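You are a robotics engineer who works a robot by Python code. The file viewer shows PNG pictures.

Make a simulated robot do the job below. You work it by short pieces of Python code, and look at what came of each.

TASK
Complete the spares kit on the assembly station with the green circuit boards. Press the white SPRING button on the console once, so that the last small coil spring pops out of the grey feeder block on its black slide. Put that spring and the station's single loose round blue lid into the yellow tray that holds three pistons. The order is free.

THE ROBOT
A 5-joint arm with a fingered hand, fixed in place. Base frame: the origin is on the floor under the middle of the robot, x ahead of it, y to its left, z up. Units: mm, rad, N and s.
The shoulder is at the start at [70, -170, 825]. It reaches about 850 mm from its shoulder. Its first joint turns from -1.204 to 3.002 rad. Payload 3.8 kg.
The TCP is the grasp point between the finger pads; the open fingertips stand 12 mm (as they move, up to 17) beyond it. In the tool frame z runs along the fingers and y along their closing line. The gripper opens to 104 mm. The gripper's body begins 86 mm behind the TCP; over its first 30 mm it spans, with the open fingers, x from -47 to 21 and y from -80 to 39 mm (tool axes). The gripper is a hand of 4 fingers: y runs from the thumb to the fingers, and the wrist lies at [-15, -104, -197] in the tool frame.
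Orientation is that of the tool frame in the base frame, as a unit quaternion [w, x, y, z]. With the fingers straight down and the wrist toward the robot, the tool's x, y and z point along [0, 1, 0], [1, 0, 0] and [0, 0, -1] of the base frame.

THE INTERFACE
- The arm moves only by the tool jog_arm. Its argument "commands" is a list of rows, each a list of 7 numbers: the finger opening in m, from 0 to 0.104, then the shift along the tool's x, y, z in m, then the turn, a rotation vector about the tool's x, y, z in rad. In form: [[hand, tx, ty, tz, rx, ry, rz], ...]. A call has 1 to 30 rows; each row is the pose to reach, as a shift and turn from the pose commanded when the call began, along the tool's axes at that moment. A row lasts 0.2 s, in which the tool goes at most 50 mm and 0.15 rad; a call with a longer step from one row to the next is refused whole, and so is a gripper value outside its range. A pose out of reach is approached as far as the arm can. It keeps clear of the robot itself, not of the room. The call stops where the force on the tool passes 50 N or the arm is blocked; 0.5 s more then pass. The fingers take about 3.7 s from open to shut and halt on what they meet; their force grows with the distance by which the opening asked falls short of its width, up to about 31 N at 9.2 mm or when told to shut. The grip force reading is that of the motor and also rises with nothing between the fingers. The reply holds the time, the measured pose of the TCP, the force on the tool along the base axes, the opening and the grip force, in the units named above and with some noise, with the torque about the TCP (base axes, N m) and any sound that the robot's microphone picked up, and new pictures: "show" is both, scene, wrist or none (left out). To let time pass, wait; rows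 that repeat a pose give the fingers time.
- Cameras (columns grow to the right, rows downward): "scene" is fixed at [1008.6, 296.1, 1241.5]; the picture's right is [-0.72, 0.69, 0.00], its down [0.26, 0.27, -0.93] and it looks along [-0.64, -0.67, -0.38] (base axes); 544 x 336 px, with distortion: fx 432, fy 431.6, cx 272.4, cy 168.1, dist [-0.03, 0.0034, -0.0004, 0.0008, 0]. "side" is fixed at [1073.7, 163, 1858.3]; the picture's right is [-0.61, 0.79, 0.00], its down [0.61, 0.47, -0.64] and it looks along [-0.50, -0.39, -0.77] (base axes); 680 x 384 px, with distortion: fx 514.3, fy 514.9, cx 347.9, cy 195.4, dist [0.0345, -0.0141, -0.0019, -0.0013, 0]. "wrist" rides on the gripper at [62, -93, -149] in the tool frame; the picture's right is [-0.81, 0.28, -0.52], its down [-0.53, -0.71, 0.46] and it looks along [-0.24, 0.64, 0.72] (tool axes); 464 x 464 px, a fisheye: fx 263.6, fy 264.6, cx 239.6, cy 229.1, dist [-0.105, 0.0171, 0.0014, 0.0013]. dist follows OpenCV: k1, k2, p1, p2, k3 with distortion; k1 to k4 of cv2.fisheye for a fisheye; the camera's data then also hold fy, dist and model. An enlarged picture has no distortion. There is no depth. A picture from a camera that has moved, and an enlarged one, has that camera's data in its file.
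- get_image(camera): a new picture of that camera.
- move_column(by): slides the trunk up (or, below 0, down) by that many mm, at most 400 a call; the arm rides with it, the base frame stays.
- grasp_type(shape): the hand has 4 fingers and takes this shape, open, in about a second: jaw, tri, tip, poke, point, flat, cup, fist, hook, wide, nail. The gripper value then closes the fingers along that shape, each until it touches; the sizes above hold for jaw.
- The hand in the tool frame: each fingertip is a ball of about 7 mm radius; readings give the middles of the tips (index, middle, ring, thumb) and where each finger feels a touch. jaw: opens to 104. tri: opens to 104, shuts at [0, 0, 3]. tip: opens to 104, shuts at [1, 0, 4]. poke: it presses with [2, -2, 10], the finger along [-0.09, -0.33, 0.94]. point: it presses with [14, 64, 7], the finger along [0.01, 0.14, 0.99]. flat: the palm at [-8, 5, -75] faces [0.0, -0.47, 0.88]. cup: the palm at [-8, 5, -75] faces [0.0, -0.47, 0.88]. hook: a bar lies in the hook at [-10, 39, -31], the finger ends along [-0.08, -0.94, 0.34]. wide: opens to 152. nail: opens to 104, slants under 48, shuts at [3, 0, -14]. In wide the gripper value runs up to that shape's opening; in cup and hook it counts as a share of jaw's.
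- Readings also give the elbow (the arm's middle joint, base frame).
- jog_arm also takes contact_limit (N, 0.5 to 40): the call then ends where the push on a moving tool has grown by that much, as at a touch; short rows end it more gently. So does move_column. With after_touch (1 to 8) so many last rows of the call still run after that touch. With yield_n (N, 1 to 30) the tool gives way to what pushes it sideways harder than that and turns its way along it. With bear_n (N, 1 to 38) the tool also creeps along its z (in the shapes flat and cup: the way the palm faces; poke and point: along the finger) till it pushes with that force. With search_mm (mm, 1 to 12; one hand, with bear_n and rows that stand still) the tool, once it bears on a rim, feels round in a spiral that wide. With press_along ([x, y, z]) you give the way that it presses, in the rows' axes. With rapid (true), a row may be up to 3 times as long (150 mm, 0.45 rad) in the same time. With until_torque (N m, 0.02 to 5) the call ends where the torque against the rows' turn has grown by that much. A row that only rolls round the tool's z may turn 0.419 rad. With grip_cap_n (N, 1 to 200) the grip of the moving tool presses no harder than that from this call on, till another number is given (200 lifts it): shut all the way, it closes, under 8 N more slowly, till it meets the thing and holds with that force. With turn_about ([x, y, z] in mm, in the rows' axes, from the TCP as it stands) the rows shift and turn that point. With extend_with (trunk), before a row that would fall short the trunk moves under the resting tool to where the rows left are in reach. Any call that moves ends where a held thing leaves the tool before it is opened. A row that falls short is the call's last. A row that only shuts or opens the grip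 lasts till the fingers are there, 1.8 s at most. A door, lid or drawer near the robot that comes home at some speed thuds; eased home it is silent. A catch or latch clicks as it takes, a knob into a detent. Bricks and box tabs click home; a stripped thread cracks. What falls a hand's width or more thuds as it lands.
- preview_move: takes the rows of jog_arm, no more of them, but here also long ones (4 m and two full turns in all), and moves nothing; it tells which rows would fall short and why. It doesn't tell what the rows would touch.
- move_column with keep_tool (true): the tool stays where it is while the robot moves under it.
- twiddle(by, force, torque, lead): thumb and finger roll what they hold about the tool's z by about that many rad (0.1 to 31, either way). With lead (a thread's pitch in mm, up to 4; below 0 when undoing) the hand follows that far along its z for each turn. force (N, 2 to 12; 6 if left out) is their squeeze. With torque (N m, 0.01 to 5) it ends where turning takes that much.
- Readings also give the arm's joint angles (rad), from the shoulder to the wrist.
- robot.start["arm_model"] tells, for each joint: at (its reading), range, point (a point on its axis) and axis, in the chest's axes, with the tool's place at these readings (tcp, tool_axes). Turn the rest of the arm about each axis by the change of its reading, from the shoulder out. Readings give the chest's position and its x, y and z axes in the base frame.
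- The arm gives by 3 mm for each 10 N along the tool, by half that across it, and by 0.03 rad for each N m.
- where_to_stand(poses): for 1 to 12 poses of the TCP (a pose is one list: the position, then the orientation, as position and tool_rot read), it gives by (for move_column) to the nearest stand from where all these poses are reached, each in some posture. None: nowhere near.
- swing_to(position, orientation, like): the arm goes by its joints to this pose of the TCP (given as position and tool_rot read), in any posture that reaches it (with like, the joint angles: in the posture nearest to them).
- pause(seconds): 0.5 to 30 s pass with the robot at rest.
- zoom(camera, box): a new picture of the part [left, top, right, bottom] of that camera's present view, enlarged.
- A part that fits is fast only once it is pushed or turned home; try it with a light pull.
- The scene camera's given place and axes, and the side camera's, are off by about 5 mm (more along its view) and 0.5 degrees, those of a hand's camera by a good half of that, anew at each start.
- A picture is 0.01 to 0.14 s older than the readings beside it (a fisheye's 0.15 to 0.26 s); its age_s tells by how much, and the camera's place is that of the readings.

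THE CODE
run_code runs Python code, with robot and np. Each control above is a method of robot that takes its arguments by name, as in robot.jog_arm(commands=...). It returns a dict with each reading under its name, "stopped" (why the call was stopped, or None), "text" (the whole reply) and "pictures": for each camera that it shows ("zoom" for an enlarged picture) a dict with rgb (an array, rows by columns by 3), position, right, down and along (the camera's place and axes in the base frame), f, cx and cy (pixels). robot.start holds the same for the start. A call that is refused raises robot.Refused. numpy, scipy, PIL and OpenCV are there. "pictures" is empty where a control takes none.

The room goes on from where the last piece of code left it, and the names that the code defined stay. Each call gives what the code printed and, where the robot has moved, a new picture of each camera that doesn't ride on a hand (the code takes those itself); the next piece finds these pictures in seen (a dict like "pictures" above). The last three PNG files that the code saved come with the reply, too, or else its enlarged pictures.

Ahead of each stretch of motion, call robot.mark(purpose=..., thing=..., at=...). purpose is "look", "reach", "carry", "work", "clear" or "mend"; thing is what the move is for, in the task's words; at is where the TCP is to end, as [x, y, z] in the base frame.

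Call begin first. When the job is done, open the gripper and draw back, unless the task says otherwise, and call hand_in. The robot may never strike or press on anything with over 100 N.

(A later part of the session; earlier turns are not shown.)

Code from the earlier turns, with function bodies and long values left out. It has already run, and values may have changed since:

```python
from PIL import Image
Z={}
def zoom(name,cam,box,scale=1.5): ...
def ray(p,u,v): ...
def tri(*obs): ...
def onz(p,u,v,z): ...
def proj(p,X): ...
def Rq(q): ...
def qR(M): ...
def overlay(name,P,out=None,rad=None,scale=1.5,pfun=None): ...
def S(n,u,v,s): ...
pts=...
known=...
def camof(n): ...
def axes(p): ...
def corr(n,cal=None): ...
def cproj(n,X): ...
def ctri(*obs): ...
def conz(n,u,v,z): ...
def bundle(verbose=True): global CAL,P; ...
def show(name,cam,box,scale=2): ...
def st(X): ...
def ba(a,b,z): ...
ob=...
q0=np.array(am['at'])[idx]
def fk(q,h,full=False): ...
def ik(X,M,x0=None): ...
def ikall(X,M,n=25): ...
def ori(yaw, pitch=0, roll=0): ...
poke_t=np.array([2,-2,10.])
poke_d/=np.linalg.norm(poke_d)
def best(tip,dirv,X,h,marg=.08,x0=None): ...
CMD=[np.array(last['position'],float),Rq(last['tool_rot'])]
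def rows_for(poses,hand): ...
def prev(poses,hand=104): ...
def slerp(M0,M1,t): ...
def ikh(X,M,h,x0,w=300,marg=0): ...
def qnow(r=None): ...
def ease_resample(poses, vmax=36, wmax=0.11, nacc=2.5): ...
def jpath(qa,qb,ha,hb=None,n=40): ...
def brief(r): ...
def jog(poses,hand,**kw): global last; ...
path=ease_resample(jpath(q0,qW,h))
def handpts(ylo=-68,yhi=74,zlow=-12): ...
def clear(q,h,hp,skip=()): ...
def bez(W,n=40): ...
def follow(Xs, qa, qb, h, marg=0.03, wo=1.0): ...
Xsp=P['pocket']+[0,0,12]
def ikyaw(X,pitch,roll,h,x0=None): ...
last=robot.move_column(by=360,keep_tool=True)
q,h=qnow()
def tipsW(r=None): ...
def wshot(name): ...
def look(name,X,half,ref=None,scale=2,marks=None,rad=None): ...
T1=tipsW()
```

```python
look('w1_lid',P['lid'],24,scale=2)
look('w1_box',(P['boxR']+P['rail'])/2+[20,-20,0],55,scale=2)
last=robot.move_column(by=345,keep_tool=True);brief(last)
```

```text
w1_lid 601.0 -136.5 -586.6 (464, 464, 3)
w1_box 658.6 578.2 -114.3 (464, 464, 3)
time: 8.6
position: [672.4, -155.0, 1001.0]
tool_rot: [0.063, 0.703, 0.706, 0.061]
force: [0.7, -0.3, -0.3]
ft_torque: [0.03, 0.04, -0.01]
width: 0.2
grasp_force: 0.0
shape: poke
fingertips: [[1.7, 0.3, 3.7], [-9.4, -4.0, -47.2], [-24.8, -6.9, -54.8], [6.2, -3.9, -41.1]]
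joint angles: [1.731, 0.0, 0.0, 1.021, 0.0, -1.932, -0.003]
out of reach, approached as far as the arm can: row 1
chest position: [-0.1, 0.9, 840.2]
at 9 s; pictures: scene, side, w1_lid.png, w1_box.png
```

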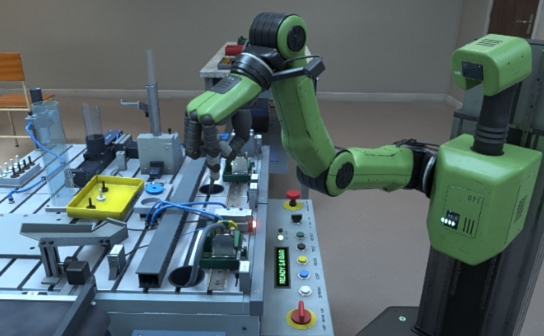

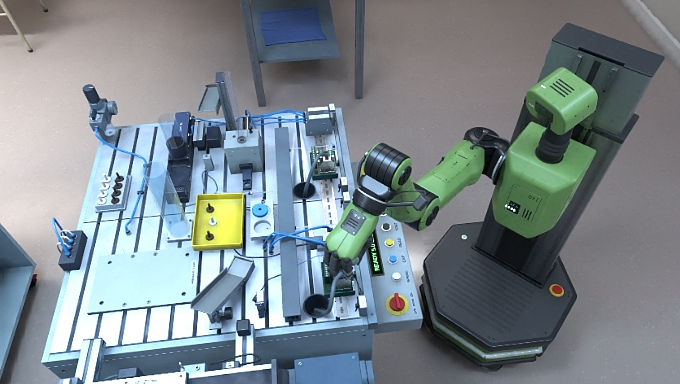

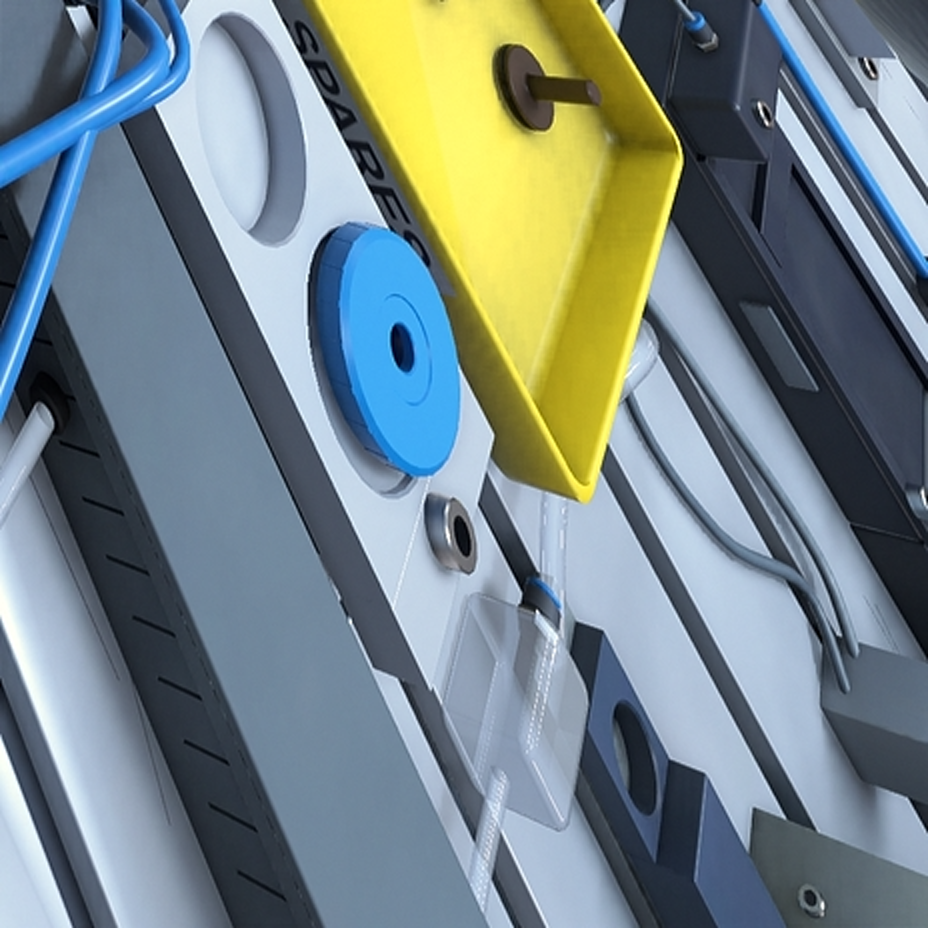

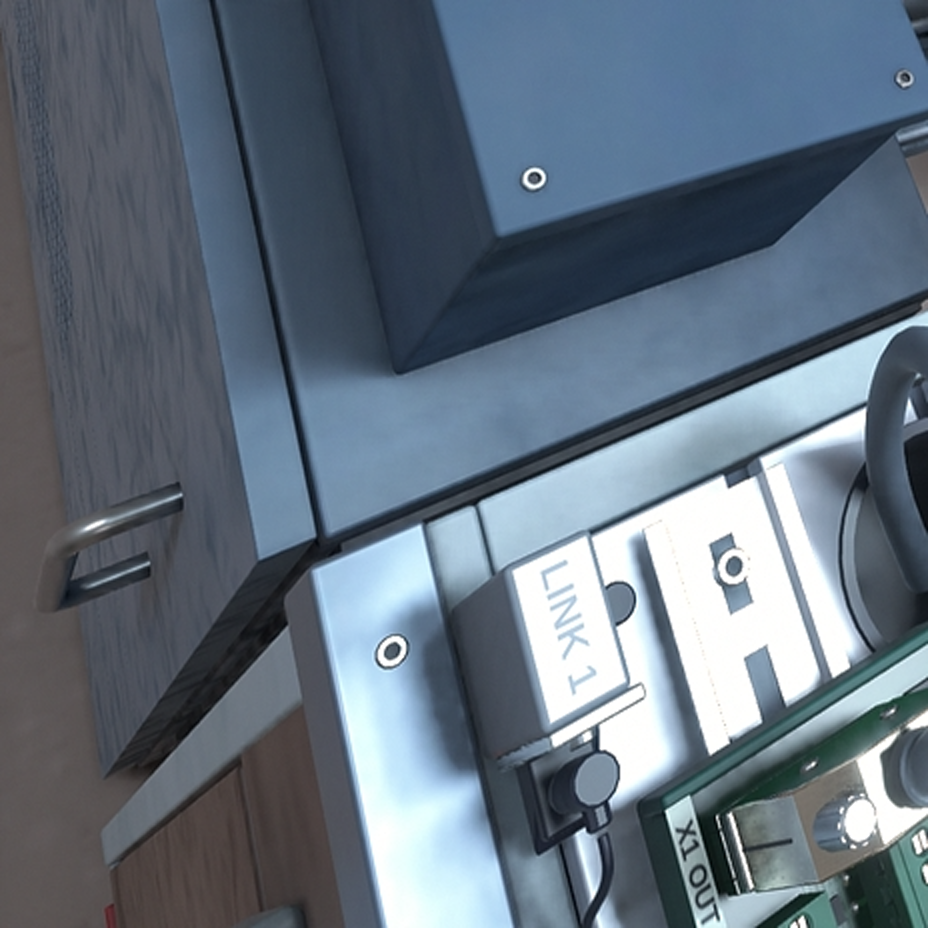

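```python
pts['lid'].append(S('w1_lid',402,348,2));pts['bolt'].append(S('w1_lid',460,536,2));pts['pocket'].append(S('w1_lid',635,757,2))
pts['fscrewL'].append(S('w1_lid',812,900,2));pts['p1'].append(S('w1_lid',593,93,2));pts['tFR'].append(S('w1_lid',585,496,2));pts['tFL'].append(S('w1_lid',679,152,2))
pts['boxR'].append(S('w1_box',533.5,178.5,2));pts['boxL'].append(S('w1_box',905,78,2));pts['rail'].append(S('w1_box',392,651.5,2));pts['din'].append(S('w1_box',733,566,2))
known['i1']=(T1[0],[S('sc_t1',549,352,2),S('w1_t',464,434,2)])
bundle()
H=1080.
q,h=qnow()
qb,e,a,m=best(poke_t,poke_d,P['whitebtn']+[0,0,30],H,marg=.05)
Xs=bez([fk(q,H)[0],[640,-156,1060],[520,-163,960],[445,-174,820],fk(qb,H)[0]],30)
qs=follow(Xs,q,qb,H)
for qq,X in zip(qs,Xs):
    p,m=fk(qq,H);print(p.round(0),np.linalg.norm(p-X).round(1),qq.round(2),m[:,2].round(2),clear(qq,H,handpts(-55,41)))
```

```text
cost 85.05160329298937 125
[[ 3.9   -5.429 -2.73  -1.016  0.49  -0.471]
 [ 1.994 -6.694  0.026 -0.389 -0.411 -0.231]
 [ 0.651  2.394 -0.699  0.007 -0.171  0.033]]
lid [ 579.9 -516.5  818. ] [0.8 1.8 1.5] [0.1 0.2 0.2 0.2 0.1 0.1]
pocket [ 525.7 -624.5  788.8] [1.  2.4 1.8] [0.2 0.1 0.3 0.3]
bolt [ 552.9 -532.3  814.7] [0.8 1.9 1.6] [0.2 0.2 0.2 0.2]
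fscrewL [ 511.  -685.5  790.7] [1.  2.7 1.9] [0.2 0.1 0.2 0.4]
fscrewR [ 466.6 -641.2  790.7] [1.2 2.5 1.9] [0.1 0.1 0.1]
yellowbtn [ 360.  -254.5  653.9] [1.4 1.4 1.9] [0.2 0.3 0.3]
bluebtn [ 399.  -214.9  653.9] [1.3 1.3 1.9] [0.3 0.2 0.2]
whitebtn [ 438.2 -175.9  654. ] [1.2 1.2 1.9] [0.1 0.1]
dispA [ 452.5 -204.2  648. ] [1.2 1.2 2. ] [0.2 0.1 0.2]
dispB [ 477.5 -229.7  647.5] [1.1 1.3 2. ] [0.3 0.2 0.2]
p1 [ 648.5 -632.6  817.6] [0.8 2.3 1.6] [0.2 0.1 0.2 0.3]
p2 [ 672.3 -595.6  817.3] [0.8 2.1 1.6] [0. 0. 0.]
p3 [ 707.9 -568.2  817. ] [0.8 2.  1.6] [0.1 0.1 0.2]
tFR [ 565.4 -594.2  809.6] [0.9 2.2 1.6] [0.6 0.7 0.3 0.6]
tFL [ 644.3 -684.4  810.9] [0.9 2.5 1.6] [0.2 0.6 0.4 0. ]
tNR [ 679.  -483.5  808.9] [0.8 1.7 1.6] [0.3 0.7 0.7]
tNL [ 757.6 -573.3  810.1] [0.8 2.  1.6] [0.4 0.4 0.1]
boxR [ 721.7 -101.7  767.8] [0.7 0.7 1.1] [0.4 0.8 0.4 0.5]
boxL [ 804.8 -184.1  767.7] [0.8 0.8 1.2] [0.1 0.  0. ]
rail [ 619.1 -128.7  777.7] [0.7 0.7 1.2] [0. 0. 0.]
sidescrew [ 648.8 -127.6  717.3] [1.2 1.2 2.2] [0. 0.]
din [ 655.8 -187.6  782.2] [0.7 0.8 1.2] [0.4 0.3 0.2]
boxcorner [ 706.1 -101.7  766.1] [0.8 0.8 1.4] [0.5 0.4 0.2]
[ 674. -155. 1238.] 0.0 [ 1.73  0.    1.02 -1.93 -0.  ] [ 0.17 -0.   -0.98] (289, 'cable1')
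[ 668. -155. 1214.] 0.0 [ 1.64  0.    1.16 -1.98  0.  ] [ 0.18  0.   -0.98] (260, 'cable2')
[ 662. -155. 1191.] 0.1 [ 1.49  0.    1.42 -1.98 -0.  ] [ 0.28 -0.   -0.96] (220, 'cable2')
[ 655. -156. 1169.] 0.1 [ 1.39  0.    1.57 -1.98  0.  ] [ 0.33  0.   -0.94] (196, 'hoses')
[ 647. -156. 1148.] 0.1 [ 1.3   0.    1.69 -1.98  0.01] [ 0.36  0.   -0.93] (175, 'board2')
[ 638. -157. 1127.] 0.1 [ 1.22  0.    1.79 -1.98  0.02] [ 0.38  0.01 -0.92] (155, 'valve')
[ 628. -157. 1107.] 0.1 [ 1.15  0.01  1.88 -1.98  0.02] [ 0.4   0.01 -0.92] (139, 'valve')
[ 618. -158. 1087.] 0.1 [ 1.08  0.01  1.96 -1.98  0.03] [ 0.41  0.01 -0.91] (127, 'valve')
[ 608. -159. 1068.] 0.1 [ 1.01  0.01  2.04 -1.98  0.04] [ 0.41  0.01 -0.91] (119, 'valve')
[ 597. -159. 1050.] 0.1 [ 0.95  0.01  2.1  -1.98  0.04] [ 0.41  0.01 -0.91] (115, 'valve')
[ 586. -160. 1031.] 0.1 [ 0.88  0.02  2.16 -1.98  0.05] [ 0.41  0.01 -0.91] (113, 'valve')
[ 575. -161. 1013.] 0.1 [ 0.82  0.02  2.22 -1.98  0.06] [ 0.41  0.02 -0.91] (115, 'valve')
[ 563. -162.  995.] 0.1 [ 0.76  0.02  2.27 -1.98  0.06] [ 0.4   0.02 -0.92] (116, 'table')
[ 552. -163.  977.] 0.1 [ 0.71  0.03  2.31 -1.98  0.07] [ 0.38  0.02 -0.92] (118, 'table')
[ 541. -164.  960.] 0.0 [ 0.65  0.03  2.34 -1.98  0.08] [ 0.37  0.02 -0.93] (106, 'cable2')
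[ 530. -165.  942.] 0.0 [ 0.6   0.03  2.38 -1.98  0.08] [ 0.34  0.02 -0.94] (92, 'cable2')
[ 520. -166.  924.] 0.0 [ 0.55  0.04  2.4  -1.98  0.09] [ 0.32  0.02 -0.95] (82, 'cable2')
[ 510. -167.  907.] 0.0 [ 0.5   0.04  2.42 -1.98  0.1 ] [ 0.29  0.02 -0.96] (75, 'cable2')
[ 500. -168.  889.] 0.0 [ 0.42  0.05  2.45 -1.93  0.11] [ 0.29  0.02 -0.96] (75, 'cable2')
[ 491. -169.  871.] 0.0 [ 0.34  0.05  2.47 -1.87  0.12] [ 0.29  0.02 -0.96] (64, 'board2')
[ 482. -170.  854.] 0.0 [ 0.27  0.06  2.48 -1.83  0.13] [ 0.28  0.02 -0.96] (51, 'board2')
[ 474. -171.  836.] 0.0 [ 0.22  0.06  2.48 -1.8   0.14] [ 0.26  0.02 -0.97] (43, 'board2')
[ 466. -172.  818.] 0.1 [ 0.15  0.07  2.48 -1.74  0.15] [ 0.25  0.02 -0.97] (42, 'board2')
[ 460. -174.  800.] 0.1 [ 0.07  0.08  2.48 -1.65  0.16] [ 0.26  0.02 -0.96] (42, 'table')
[ 454. -175.  782.] 0.0 [-0.05  0.09  2.48 -1.47  0.19] [ 0.32  0.03 -0.95] (28, 'table')
[ 449. -175.  765.] 0.0 [-0.12  0.1   2.46 -1.37  0.2 ] [ 0.32  0.03 -0.95] (18, 'table')
[ 444. -176.  747.] 0.0 [-0.17  0.11  2.43 -1.28  0.22] [ 0.33  0.04 -0.94] (19, 'table')
[ 441. -177.  729.] 0.0 [-0.22  0.11  2.4  -1.2   0.23] [ 0.33  0.04 -0.94] (21, 'table')
[ 438. -178.  711.] 0.0 [-0.26  0.12  2.36 -1.11  0.24] [ 0.33  0.05 -0.94] (22, 'table')
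[ 437. -179.  694.] 0.0 [-0.29  0.12  2.31 -1.03  0.25] [ 0.34  0.05 -0.94] (23, 'table')
at 9 s; pictures: none, as the robot has not moved
```

```python
robot.mark(purpose='reach',thing='white SPRING button',at=[437,-179,694])
last=robot.move_column(by=250);brief(last)
q,H=qnow();CMD[:]=[np.array(last['position'],float),Rq(last['tool_rot'])]
print(fk(q,H)[0])
qb,e,a,m=best(poke_t,poke_d,P['whitebtn']+[0,0,30],H,marg=.05)
Xs=bez([fk(q,H)[0],[655,-156,1060],[520,-163,950],[428,-172,810],fk(qb,H)[0]],40)
qs=follow(Xs,q,qb,H)
print(min(clear(qq,H,handpts(-55,41)) for qq in qs), max(np.linalg.norm(fk(qq,H)[0]-X) for qq,X in zip(qs,Xs)))
path=ease_resample([fk(qq,H) for qq in qs],vmax=38,nacc=4);print(len(path))
pv=prev(path)
if 'every row is in reach' in pv['text']:
    jog(path,104)
    wshot('w2');T2=tipsW()
    look('sc_t2',P['whitebtn']+[0,0,15],28,marks=[T2[0],P['whitebtn']],rad=7)
    look('w2_t',P['whitebtn'],60,marks=[T2[0],P['whitebtn']],rad=7)
```

```text
time: 12.2
position: [673.8, -155.3, 1249.3]
tool_rot: [0.062, 0.703, 0.706, 0.059]
force: [0.4, -0.2, 0.3]
ft_torque: [-0.01, -0.01, 0.04]
width: 0.2
grasp_force: 0.1
shape: poke
fingertips: [[1.7, 0.3, 3.7], [-9.4, -4.0, -47.2], [-24.8, -6.9, -54.8], [6.2, -3.9, -41.1]]
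joint angles: [1.735, 0.0, 0.0, 1.018, 0.0, -1.932, -0.005]
chest position: [0.1, 0.3, 1090.0]
[ 673.222 -155.087 1249.949]
(22, 'table') 0.08670641128700919
20
every row is in reach
fingertips at the last pose, as now bent (base frame): [[438.0, -175.0, 691.0], [416.0, -188.0, 736.0], [409.0, -204.0, 741.0], [421.0, -173.0, 732.0]]
time: 16.5
position: [435.6, -177.4, 694.3]
tool_rot: [0.094, 0.735, 0.655, 0.147]
force: [0.4, -0.5, 0.2]
ft_torque: [0.02, 0.02, -0.01]
width: 0.2
grasp_force: 0.1
shape: poke
fingertips: [[1.7, 0.3, 3.7], [-9.4, -4.0, -47.2], [-24.8, -6.9, -54.8], [6.2, -3.9, -41.1]]
joint angles: [-0.3, 0.113, 0.0, 2.276, 0.0, -0.991, 0.243]
joints allow a turn about the tool's z of: [0.0, 0.0]
chest position: [-0.1, 0.3, 1090.1]
aim [ 436.5 -178.6  693.9] rot err [ 0.003 -0.001  0.   ]
sc_t2 2542.5 76.4 -512.7 (333, 544, 3)
w2_t 835.4 336.4 -44.5 (464, 464, 3)
at 17 s; pictures: scene, side, w2.png, sc_t2.png, w2_t.png
```

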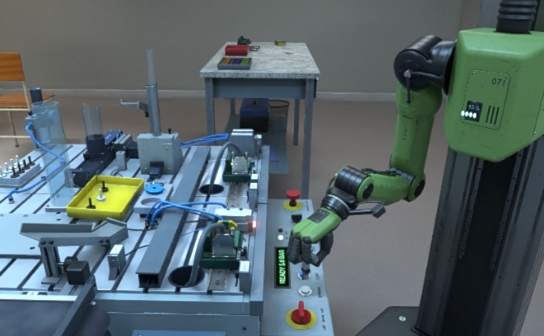

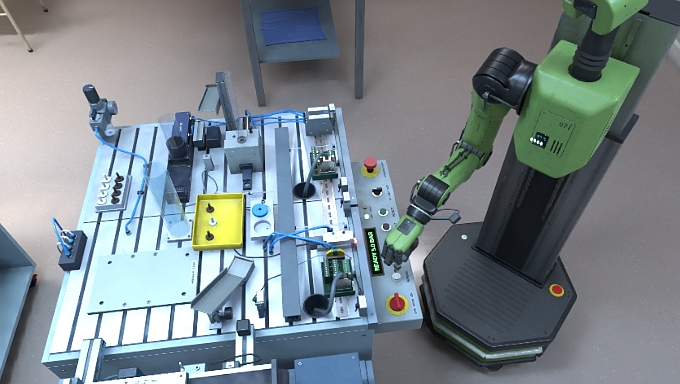

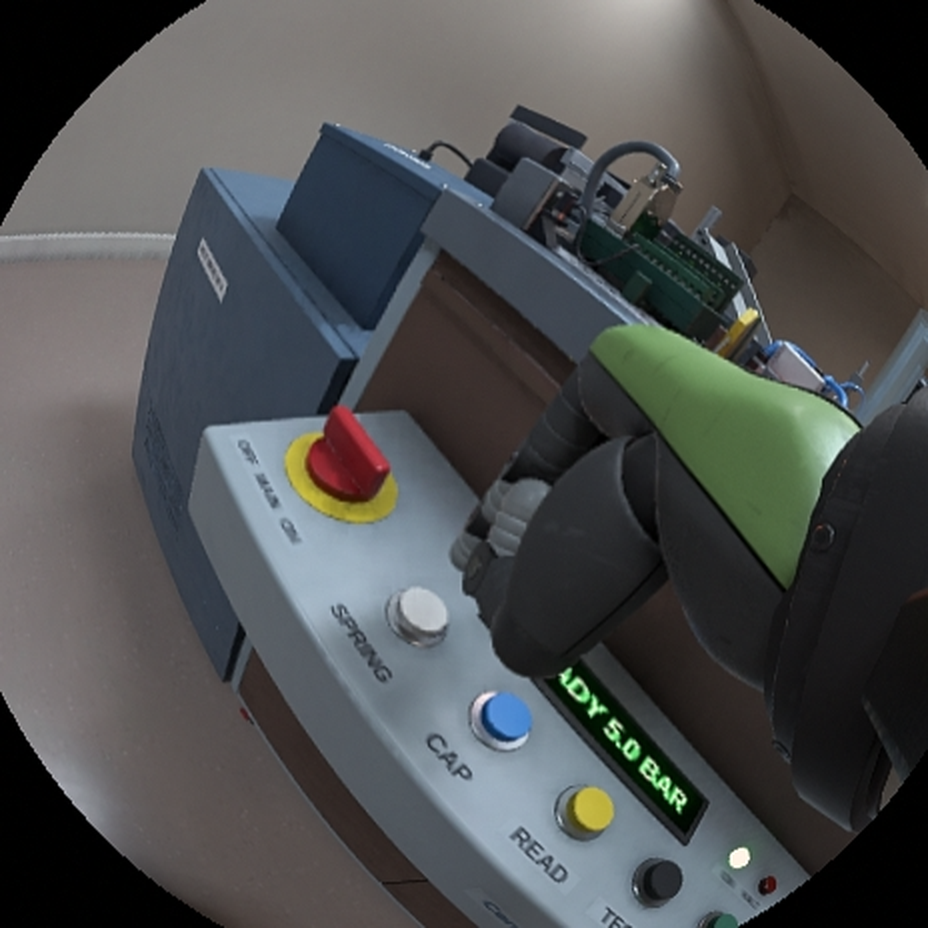

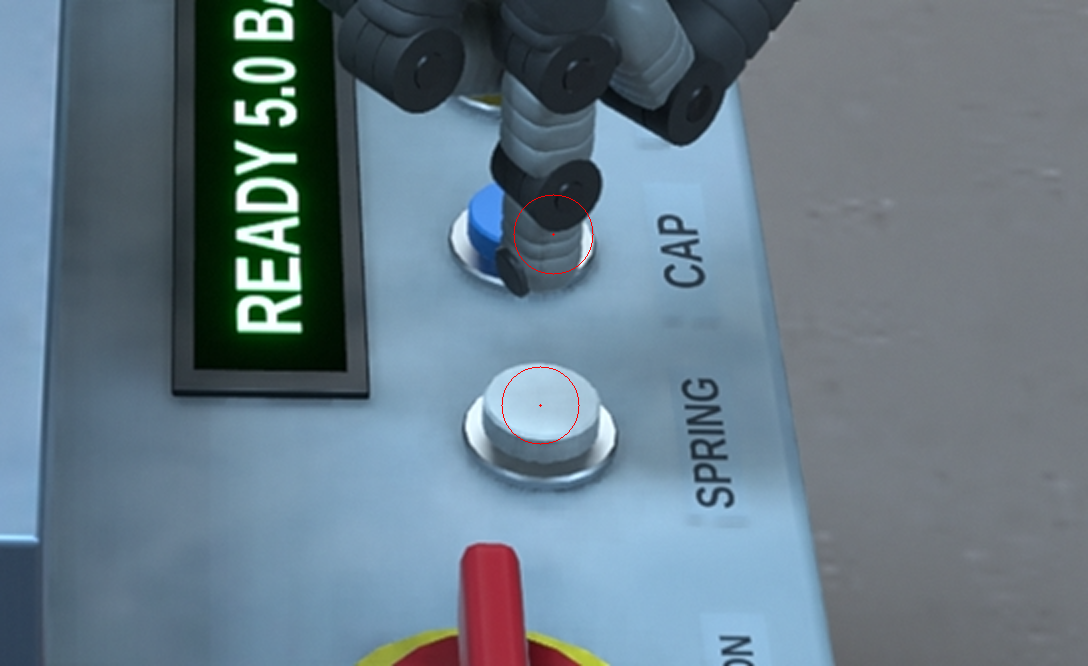

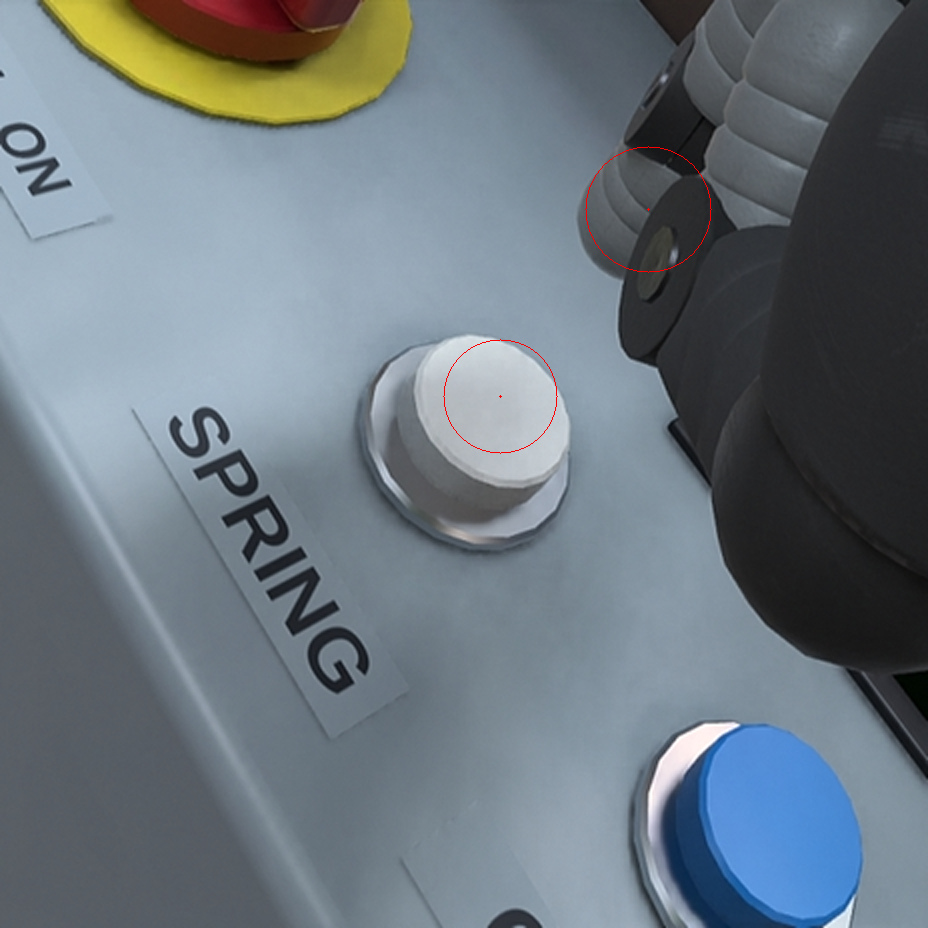

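```python
g=robot.get_image(camera='wrist');print(g['text']);print(g.keys());print(g['pictures']['wrist']['position'],Z['w2']['position'])
# wrist camera's nominal mount, to read the tool's pose from a picture's data
s0=robot.start;M0=fk(q0,824.3)[1]
CAMt=M0.T@(Z['w0']['position']-np.array(s0['position']));CAMR=M0.T@axes(Z['w0']);print(CAMt,CAMR)
def toolfrom(n):
    M=axes(Z[n])@CAMR.T;return Z[n]['position']-M@CAMt,M
Z['w2']=g['pictures']['wrist'];p,M=toolfrom('w2');print(p,qR(M))
T2=p+np.array(last['fingertips'])@M.T
look('sc_t2',P['whitebtn']+[0,0,15],28,marks=[T2[0],P['whitebtn']],rad=7)
look('sd_t2',P['whitebtn']+[0,0,15],32,marks=[T2[0],P['whitebtn']],rad=7)
look('w2_t',P['whitebtn'],60,marks=[T2[0],P['whitebtn']],rad=7)
```

```text
taken
dict_keys(['stopped', 'text', 'taken', 'pictures'])
[ 306.5 -111.7  807.2] [ 306.5 -111.7  807.2]
[  62.933  -91.073 -149.203] [[-0.81  -0.533 -0.243]
 [ 0.276 -0.713  0.645]
 [-0.517  0.455  0.725]]
[ 435.873 -177.469  691.212] [0.09363732674936534, 0.7360854119605359, 0.6540789981379451, 0.14693869991592787]
sc_t2 2542.5 76.4 -512.7 (333, 544, 3)
sd_t2 3097.3 47.3 -274.4 (385, 680, 3)
w2_t 835.4 336.4 -44.5 (464, 464, 3)
at 17 s; pictures: sc_t2.png, sd_t2.png, w2_t.png
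```

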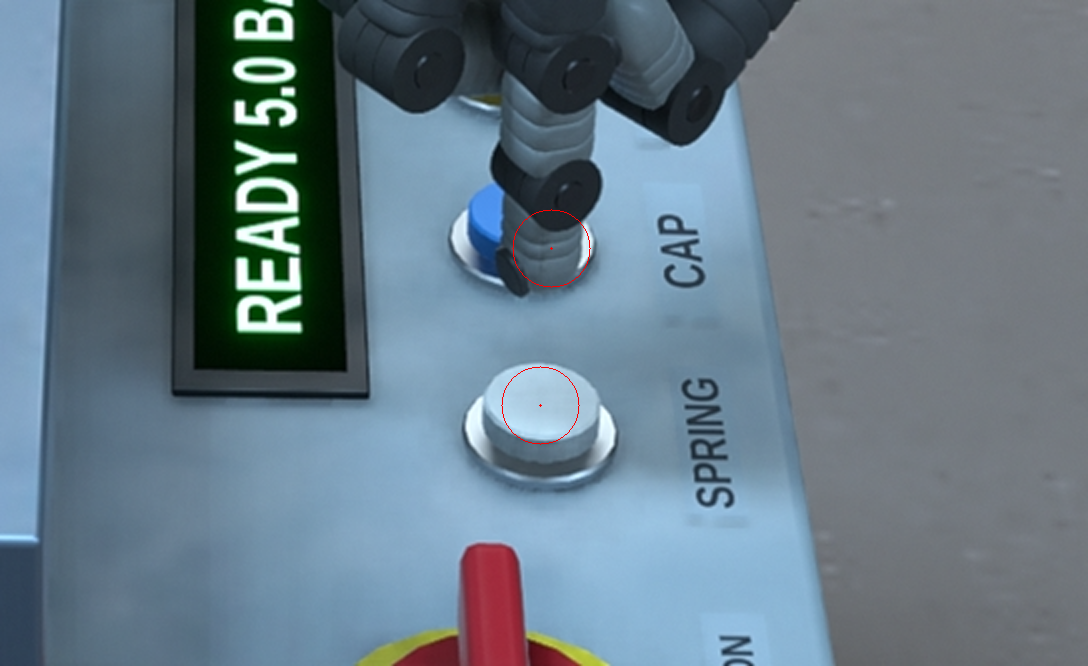

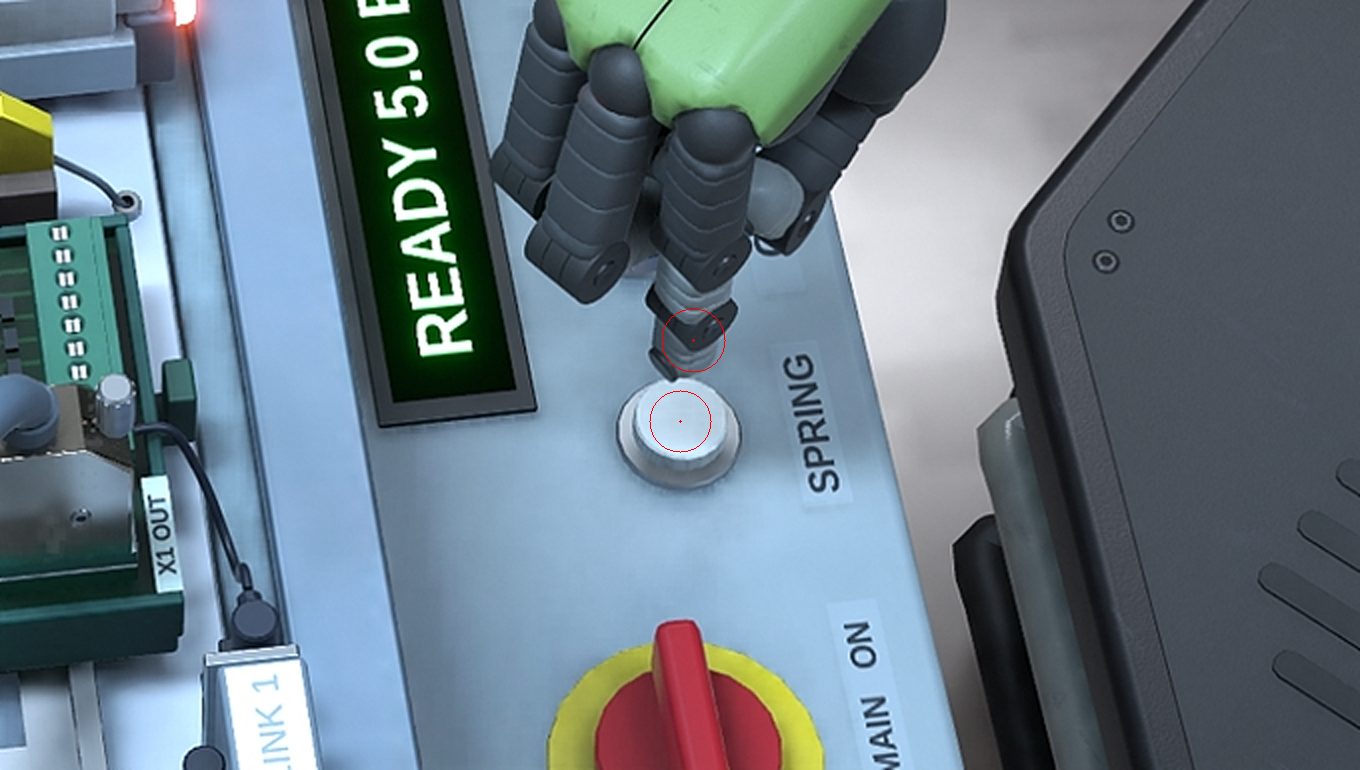

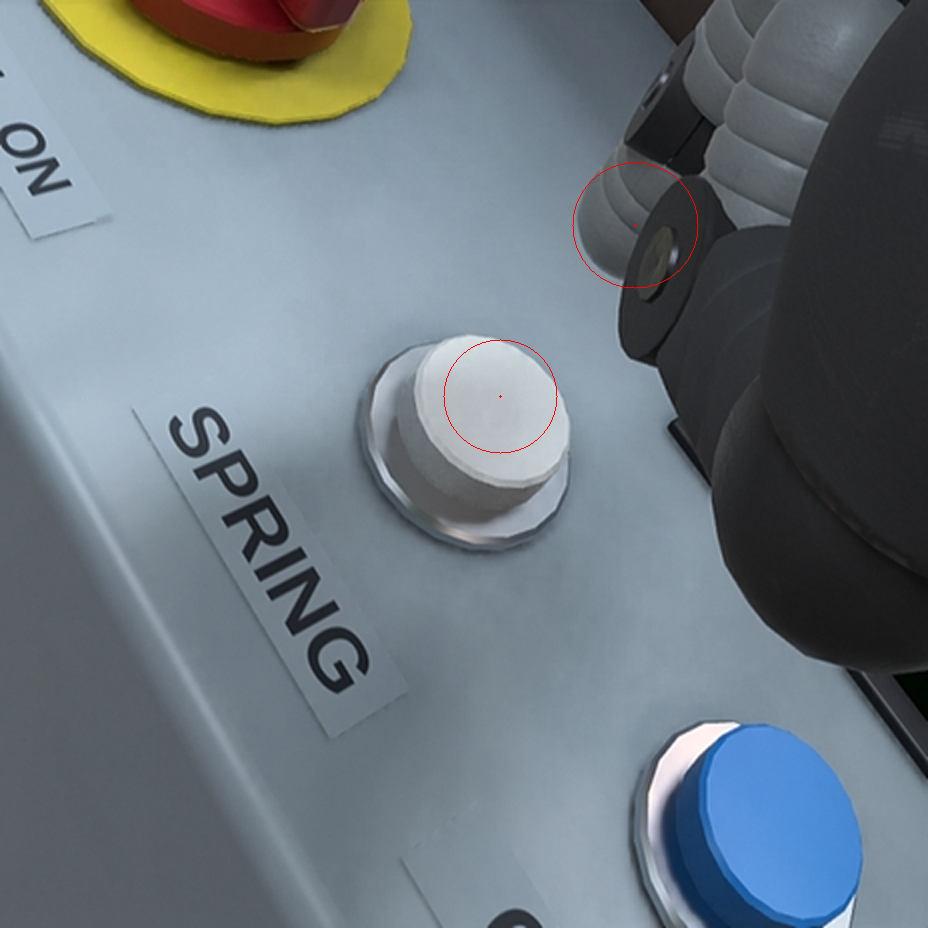

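```python
tipv,e1=ctri(S('sc_t2',542,253,2),S('sd_t2',686,344,2),S('w2_t',640,217,2))
btv,e2=ctri(S('sc_t2',541,403,2),S('sd_t2',681,419,2),S('w2_t',492,411,2))
print(tipv,e1,btv,e2,tipsW()[0])
off=tipv-tipsW()[0]
q,H=qnow()
tgt=btv-off;print(tgt)
def pokepose(dz): return fk(best(poke_t,poke_d,tgt+[0,0,dz],H,marg=.05,x0=q)[0],H)
dzs=[25,20,15,10,6,4,2,0,-1.5,-3,-4.5,-6,-7.5,-9,-10.5]
poses=[pokepose(d) for d in dzs]+[pokepose(-2),pokepose(12),pokepose(20)]
pv=prev(poses)
if 'every row is in reach' in pv['text']:
    robot.mark(purpose='work',thing='white SPRING button',at=[float(v) for v in pokepose(-3)[0].round()])
    jog(poses,104,contact_limit=8,after_touch=3)
    print(last['stopped'])
    show('sc_feed2','scene',[130,150,180,195])
    show('sd_feed2','side',[225,160,275,215])
```

```text
[ 439.324 -176.322  687.746] [0.171 0.132 0.082] [ 436.997 -176.17   652.942] [0.627 0.114 0.667] [ 437.304 -175.552  691.083]
[ 434.977 -175.4    656.279]
every row is in reach
fingertips at the last pose, as now bent (base frame): [[435.0, -175.0, 683.0], [413.0, -188.0, 728.0], [406.0, -204.0, 733.0], [417.0, -173.0, 724.0]]
time: 20.8
position: [433.9, -176.1, 695.5]
tool_rot: [0.098, 0.734, 0.655, 0.149]
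force: [-0.1, 0.1, 0.1]
ft_torque: [0.01, 0.0, 0.0]
width: 0.2
grasp_force: 0.0
shape: poke
fingertips: [[2.0, 1.0, 3.3], [-9.4, -4.0, -47.2], [-24.8, -6.9, -54.8], [6.2, -3.9, -41.1]]
joint angles: [-0.314, 0.113, 0.0, 2.286, 0.0, -0.979, 0.239]
joints allow a turn about the tool's z of: [0.0, 0.0]
a touch in row 13; it went on from row 16
chest position: [-0.1, 0.4, 1090.0]
heard: click
aim [ 433.3 -178.2  686.2] rot err [-0.001 -0.01  -0.003]
None
sc_feed2 3178.2 1138.2 133.5 (333, 544, 3)
sd_feed2 3610.1 1025.4 247.6 (385, 680, 3)
at 21 s; pictures: scene, side, sc_feed2.png, sd_feed2.png
```

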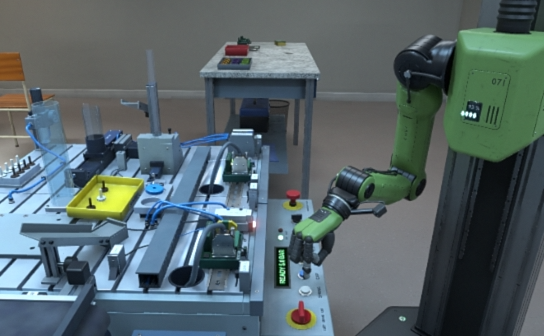

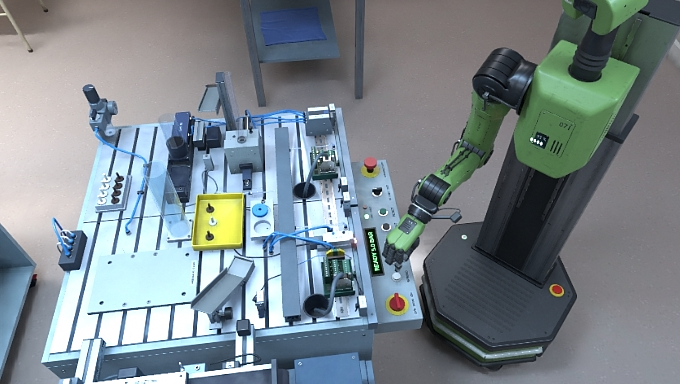

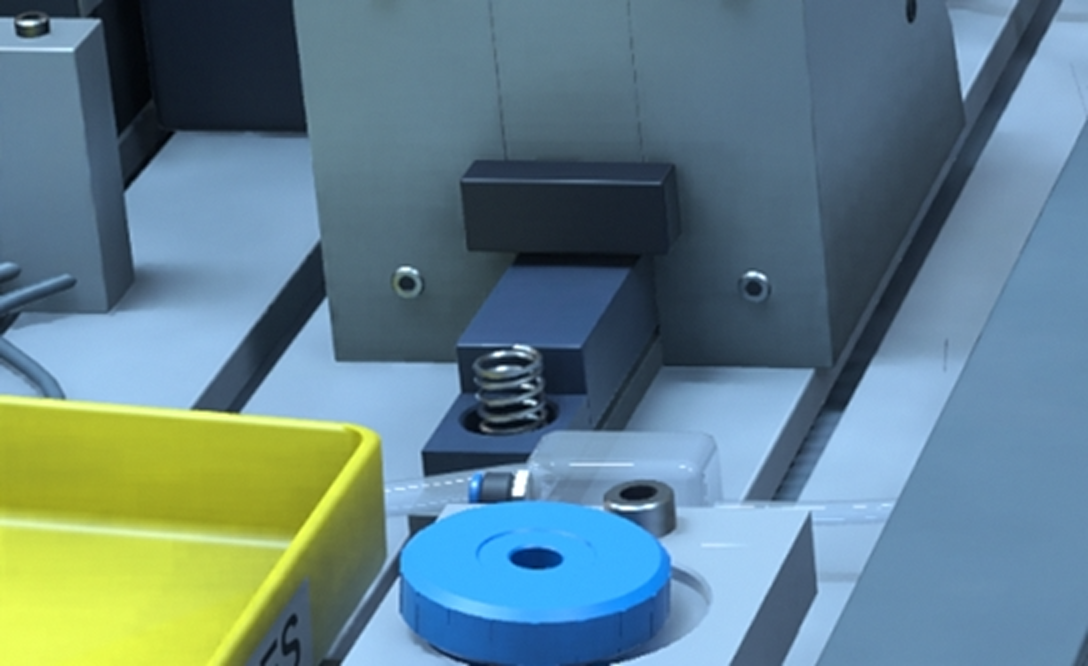

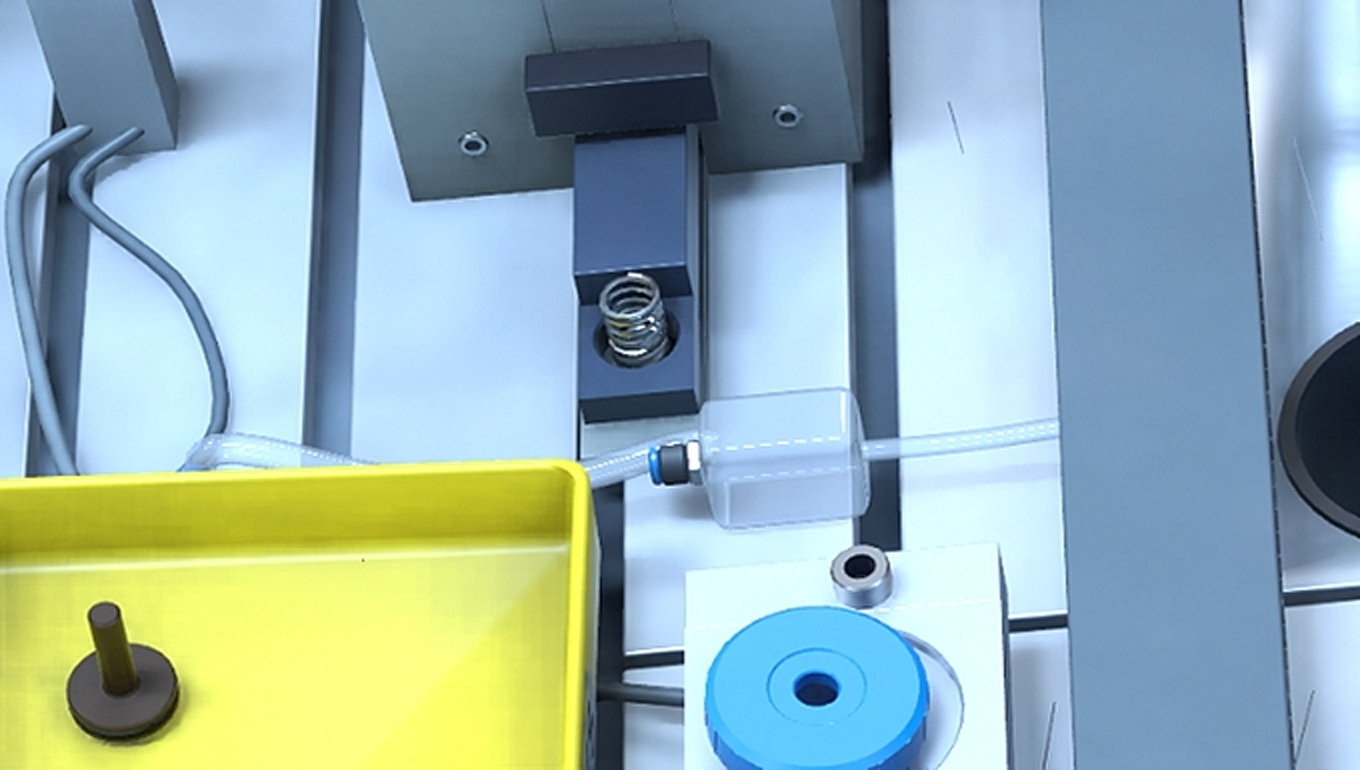

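```python
pts['whitebtn']+= [S('sc_t2',541,403,2),S('sd_t2',681,419,2),S('w2_t',492,411,2)]
pts['bluebtn'].append(S('w2_t',781,823,2))
known['i2']=(T2[0],[S('sc_t2',542,253,2),S('sd_t2',686,344,2),S('w2_t',640,217,2)])
bundle()
look('sc_sp',P['pocket']+[0,0,6],9);look('sd_sp',P['pocket']+[0,0,6],10)
show('sc_con2','scene',[265,225,345,335],1)
```

```text
cost 89.02380892105143 139
[[ 2.951 -5.252 -4.207 -0.998  0.601 -0.554]
 [-0.165 -6.361 -2.405 -0.343 -0.286 -0.249]
 [ 1.135  2.138 -1.673 -0.075 -0.263  0.12 ]]
lid [ 578.6 -517.5  816.9] [0.6 1.1 1. ] [0.1 0.2 0.2 0.3 0.1 0.1]
pocket [ 524.  -625.7  787.6] [0.7 1.5 1.2] [0.2 0.1 0.4 0.4]
bolt [ 551.5 -533.3  813.7] [0.6 1.2 1. ] [0.2 0.2 0.2 0.1]
fscrewL [ 509.3 -686.8  789.4] [0.7 1.6 1.2] [0.2 0.1 0.3 0.5]
fscrewR [ 464.7 -642.4  789.5] [0.8 1.5 1.2] [0.1 0.1 0.1]
yellowbtn [ 358.  -254.4  652.8] [0.6 0.7 0.7] [0.2 0.3 0.3]
bluebtn [ 397.1 -214.6  652.8] [0.5 0.5 0.6] [0.3 0.2 0.2 0.1]
whitebtn [ 436.3 -175.6  653. ] [0.5 0.5 0.6] [0.3 0.4 0.1 0.1 0.3]
dispA [ 450.9 -204.   646.9] [0.7 0.7 1.2] [0.2 0.2 0.2]
dispB [ 475.9 -229.6  646.3] [0.7 0.7 1.2] [0.2 0.2 0.2]
p1 [ 647.3 -634.   816.2] [0.6 1.4 1.1] [0.2 0.1 0.3 0.4]
p2 [ 671.1 -596.9  815.9] [0.7 1.3 1.1] [0.  0.1 0. ]
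p3 [ 706.9 -569.5  815.6] [0.7 1.3 1.1] [0.  0.1 0.1]
tFR [ 563.9 -595.5  808.3] [0.6 1.3 1. ] [0.6 0.7 0.4 0.7]
tFL [ 643.  -685.8  809.5] [0.7 1.5 1.1] [0.2 0.5 0.5 0.1]
tNR [ 677.9 -484.5  807.6] [0.6 1.1 1. ] [0.3 0.6 0.7]
tNL [ 756.8 -574.5  808.7] [0.7 1.3 1. ] [0.4 0.4 0.1]
boxR [ 721.3 -101.4  766.9] [0.5 0.5 0.8] [0.5 0.7 0.2 0.2]
boxL [ 804.6 -184.1  766.8] [0.6 0.6 0.8] [0.1 0.1 0.1]
rail [ 618.3 -128.3  777. ] [0.5 0.5 0.9] [0.1 0.  0.1]
sidescrew [ 648.  -127.4  716.2] [1.1 1.  1.9] [0. 0.]
din [ 655.1 -187.5  781.4] [0.5 0.6 0.9] [0.5 0.4 0.3]
boxcorner [ 705.6 -101.6  765.1] [0.6 0.7 1.1] [0.5 0.3 0.3]
sc_sp 6698.6 2136.9 42.8 (333, 544, 3)
sd_sp 8134.7 1939.8 387.4 (385, 680, 3)
sc_con2 1294.9 173.9 -170.8 (333, 544, 3)
at 21 s; pictures: sc_sp.png, sd_sp.png, sc_con2.png
```

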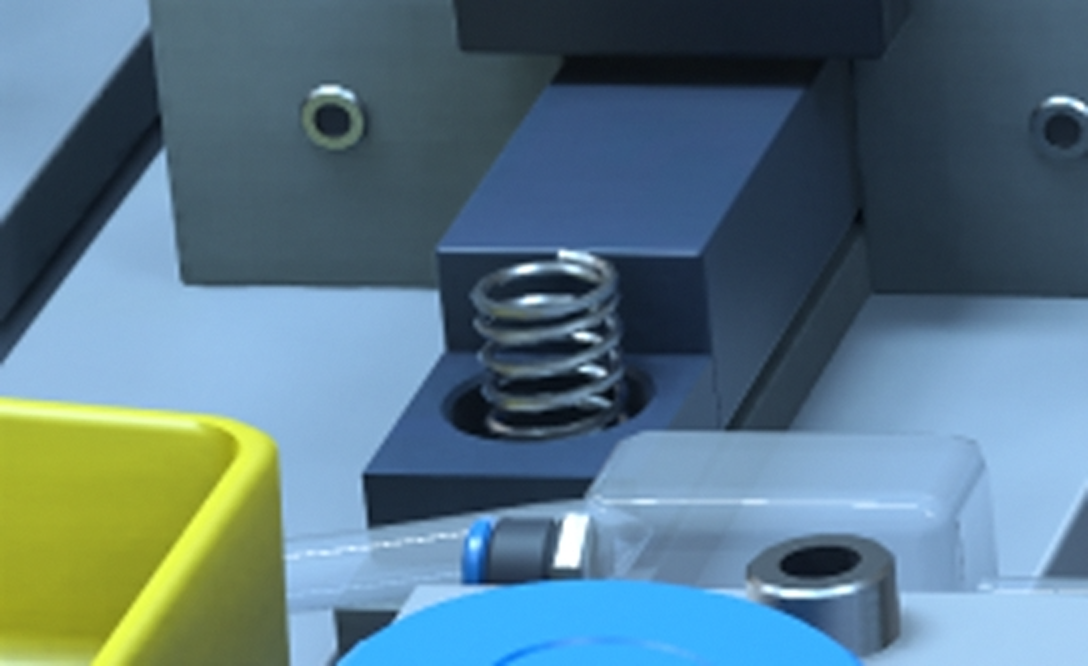

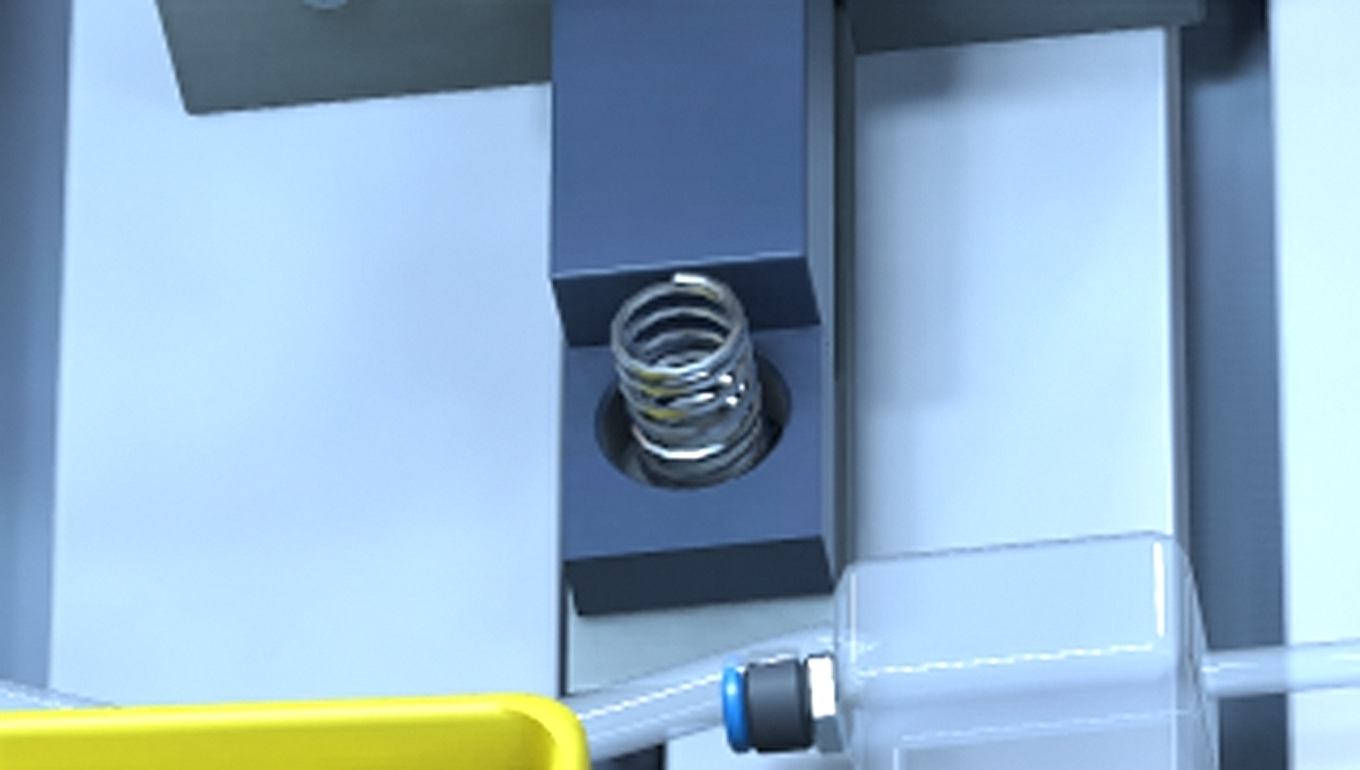

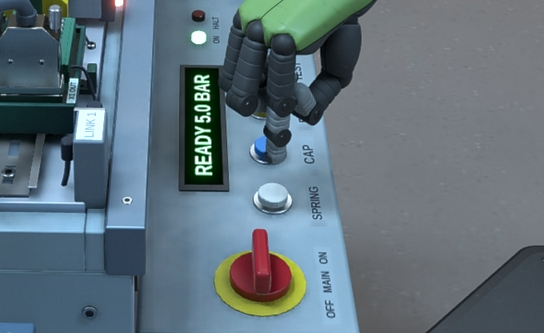

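```python
ob2={'sptop':[S('sc_sp',545,286,2),S('sd_sp',678,327,2)],
'rim':[S('sc_sp',549,404,2),S('sd_sp',693,417,2)],
'stepL':[S('sc_sp',439,249,2),S('sd_sp',553,276,2)],
'stepR':[S('sc_sp',702,254,2),S('sd_sp',805,254,2)],
'stepRb':[S('sc_sp',710,355,2),S('sd_sp',818,324,2)],
'endL':[S('sc_sp',363,475,2),S('sd_sp',565,561,2)],
'filtFR':[S('sc_sp',975,438,2),S('sd_sp',1168,535,2)],
'filtFL':[S('sc_sp',628,432,2),S('sd_sp',845,565,2)],
'filtNR':[S('sc_sp',948,505,2),S('sd_sp',1160,645,2)],
'lid':[S('sc_feed2',535,558,2),S('sd_feed2',817,688,2)]}
for k,o in {**ob2,**ob}.items():
    X,e=ctri(*o);print(k,X.round(1),st(X).round(1),e.round(1))
X=ctri(*ob2['sptop'])[0];print('spring dia',148/2*((X-Z['sc_sp']['position'])@Z['sc_sp']['along'])/Z['sc_sp']['f'],135/2*((X-Z['sd_sp']['position'])@Z['sd_sp']['along'])/Z['sd_sp']['f'])
L=P['lid'];circ=lambda c,r,n=36:np.array([c+r*np.array([np.cos(t),np.sin(t),0]) for t in np.linspace(0,2*np.pi,n,endpoint=False)])
look('sc_l',L,12,marks=np.r_[circ(L,20),circ(L-[0,0,8.5],20)]);look('sd_l',L,14,marks=np.r_[circ(L,20),circ(L-[0,0,8.5],20)])
```

```text
sptop [ 522.5 -627.2  797.1] [-75.4 812.8 797.1] [0. 0.]
rim [ 523.9 -625.9  787.3] [-73.6 812.9 787.3] [0.1 0.1]
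stepL [ 524.9 -640.   797. ] [-82.8 823.6 797. ] [0.1 0.1]
stepR [ 509.6 -624.6  796.9] [-82.7 801.9 796.9] [0.1 0.1]
stepRb [ 509.8 -624.6  787.8] [-82.6 802.  787.8] [0.1 0.1]
endL [ 542.7 -622.4  788. ] [-57.9 823.8 788. ] [0. 0.]
filtFR [ 513.1 -577.1  797.3] [-46.6 770.8 797.3] [0.2 0.2]
filtFL [ 532.8 -596.4  797.5] [-46.3 798.4 797.5] [0.1 0.1]
filtNR [ 521.1 -569.6  796.3] [-35.6 771.2 796.3] [0.9 0.9]
lid [ 578.4 -518.   816.8] [ 41.4 775.3 816.8] [0.1 0.1]
feedTL [ 518.7 -698.4  876. ] [-128.6  860.4  876. ] [0. 0.]
feedTR [ 454.4 -634.7  875.9] [-128.8  769.8  875.9] [0.1 0.1]
feedBL [ 519.3 -698.1  773. ] [-128.   860.6  773. ] [0. 0.]
feedBR [ 455.9 -633.3  774. ] [-126.8  769.9  774. ] [0.4 0.4]
tubeTop [ 466.5 -683.6 1095.9] [-154.9  813.  1095.9] [0.7 0.7]
bigTubeTop [ 736.5 -651.8 1015.3] [  58.2  981.7 1015.3] [0.1 0.1]
capTubeTop [ 575.5 -832.4  944.5] [-183.4  995.3  944.5] [1.3 1.3]
guideTL [ 505.9 -668.9  813.7] [-116.7  830.5  813.7] [0.3 0.3]
guideTR [ 480.8 -642.2  814.8] [-115.5  793.9  814.8] [0.7 0.7]
stepTL [ 525.1 -639.8  796.9] [-82.5 823.6 796.9] [0.2 0.2]
stepTR [ 509.6 -624.3  796.7] [-82.5 801.6 796.7] [0.5 0.5]
slideTL [ 542.2 -622.7  787.8] [-58.4 823.6 787.8] [0.1 0.1]
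cableTop [ 387.6 -470.1  891.7] [-59.4 606.4 891.7] [5.1 5.1]
ductL [ 327.7 -706.5  804.6] [-269.1  730.8  804.6] [0.3 0.3]
ductR [ 300.7 -677.8  805. ] [-267.9  691.4  805. ] [0.6 0.6]
sensor [ 540.5 -758.5  827.3] [-155.7  918.3  827.3] [0. 0.]
blkFR [ 528.7 -520.3  808.3] [  4.6 741.8 808.3] [0.4 0.4]
blkNL [ 651.6 -480.   807.5] [119.9 800.3 807.5] [0.1 0.1]
trayfloorFL [ 644.  -680.8  792.6] [-27.6 936.8 792.6] [0. 0.]
p2base [ 672.  -597.9  794. ] [ 50.8 898.  794. ] [0.1 0.1]
railcorner [ 624.9 -106.5  773.9] [365.7 517.8 773.9] [0. 0.]
link1 [ 627.4 -136.8  815.8] [346.  541.  815.8] [0.3 0.3]
cable2 [ 626.6 -216.2  869.4] [289.2 596.4 869.4] [1.9 1.9]
switch [ 521.4 -110.9  680.4] [289.4 447.6 680.4] [0.8 0.8]
spring dia 12.104485084177348 11.652514580603968
sc_l 5964.5 1905.1 -109.5 (333, 544, 3)
sd_l 7033.3 1539.6 6.6 (385, 680, 3)
at 21 s; pictures: sc_l.png, sd_l.png
```

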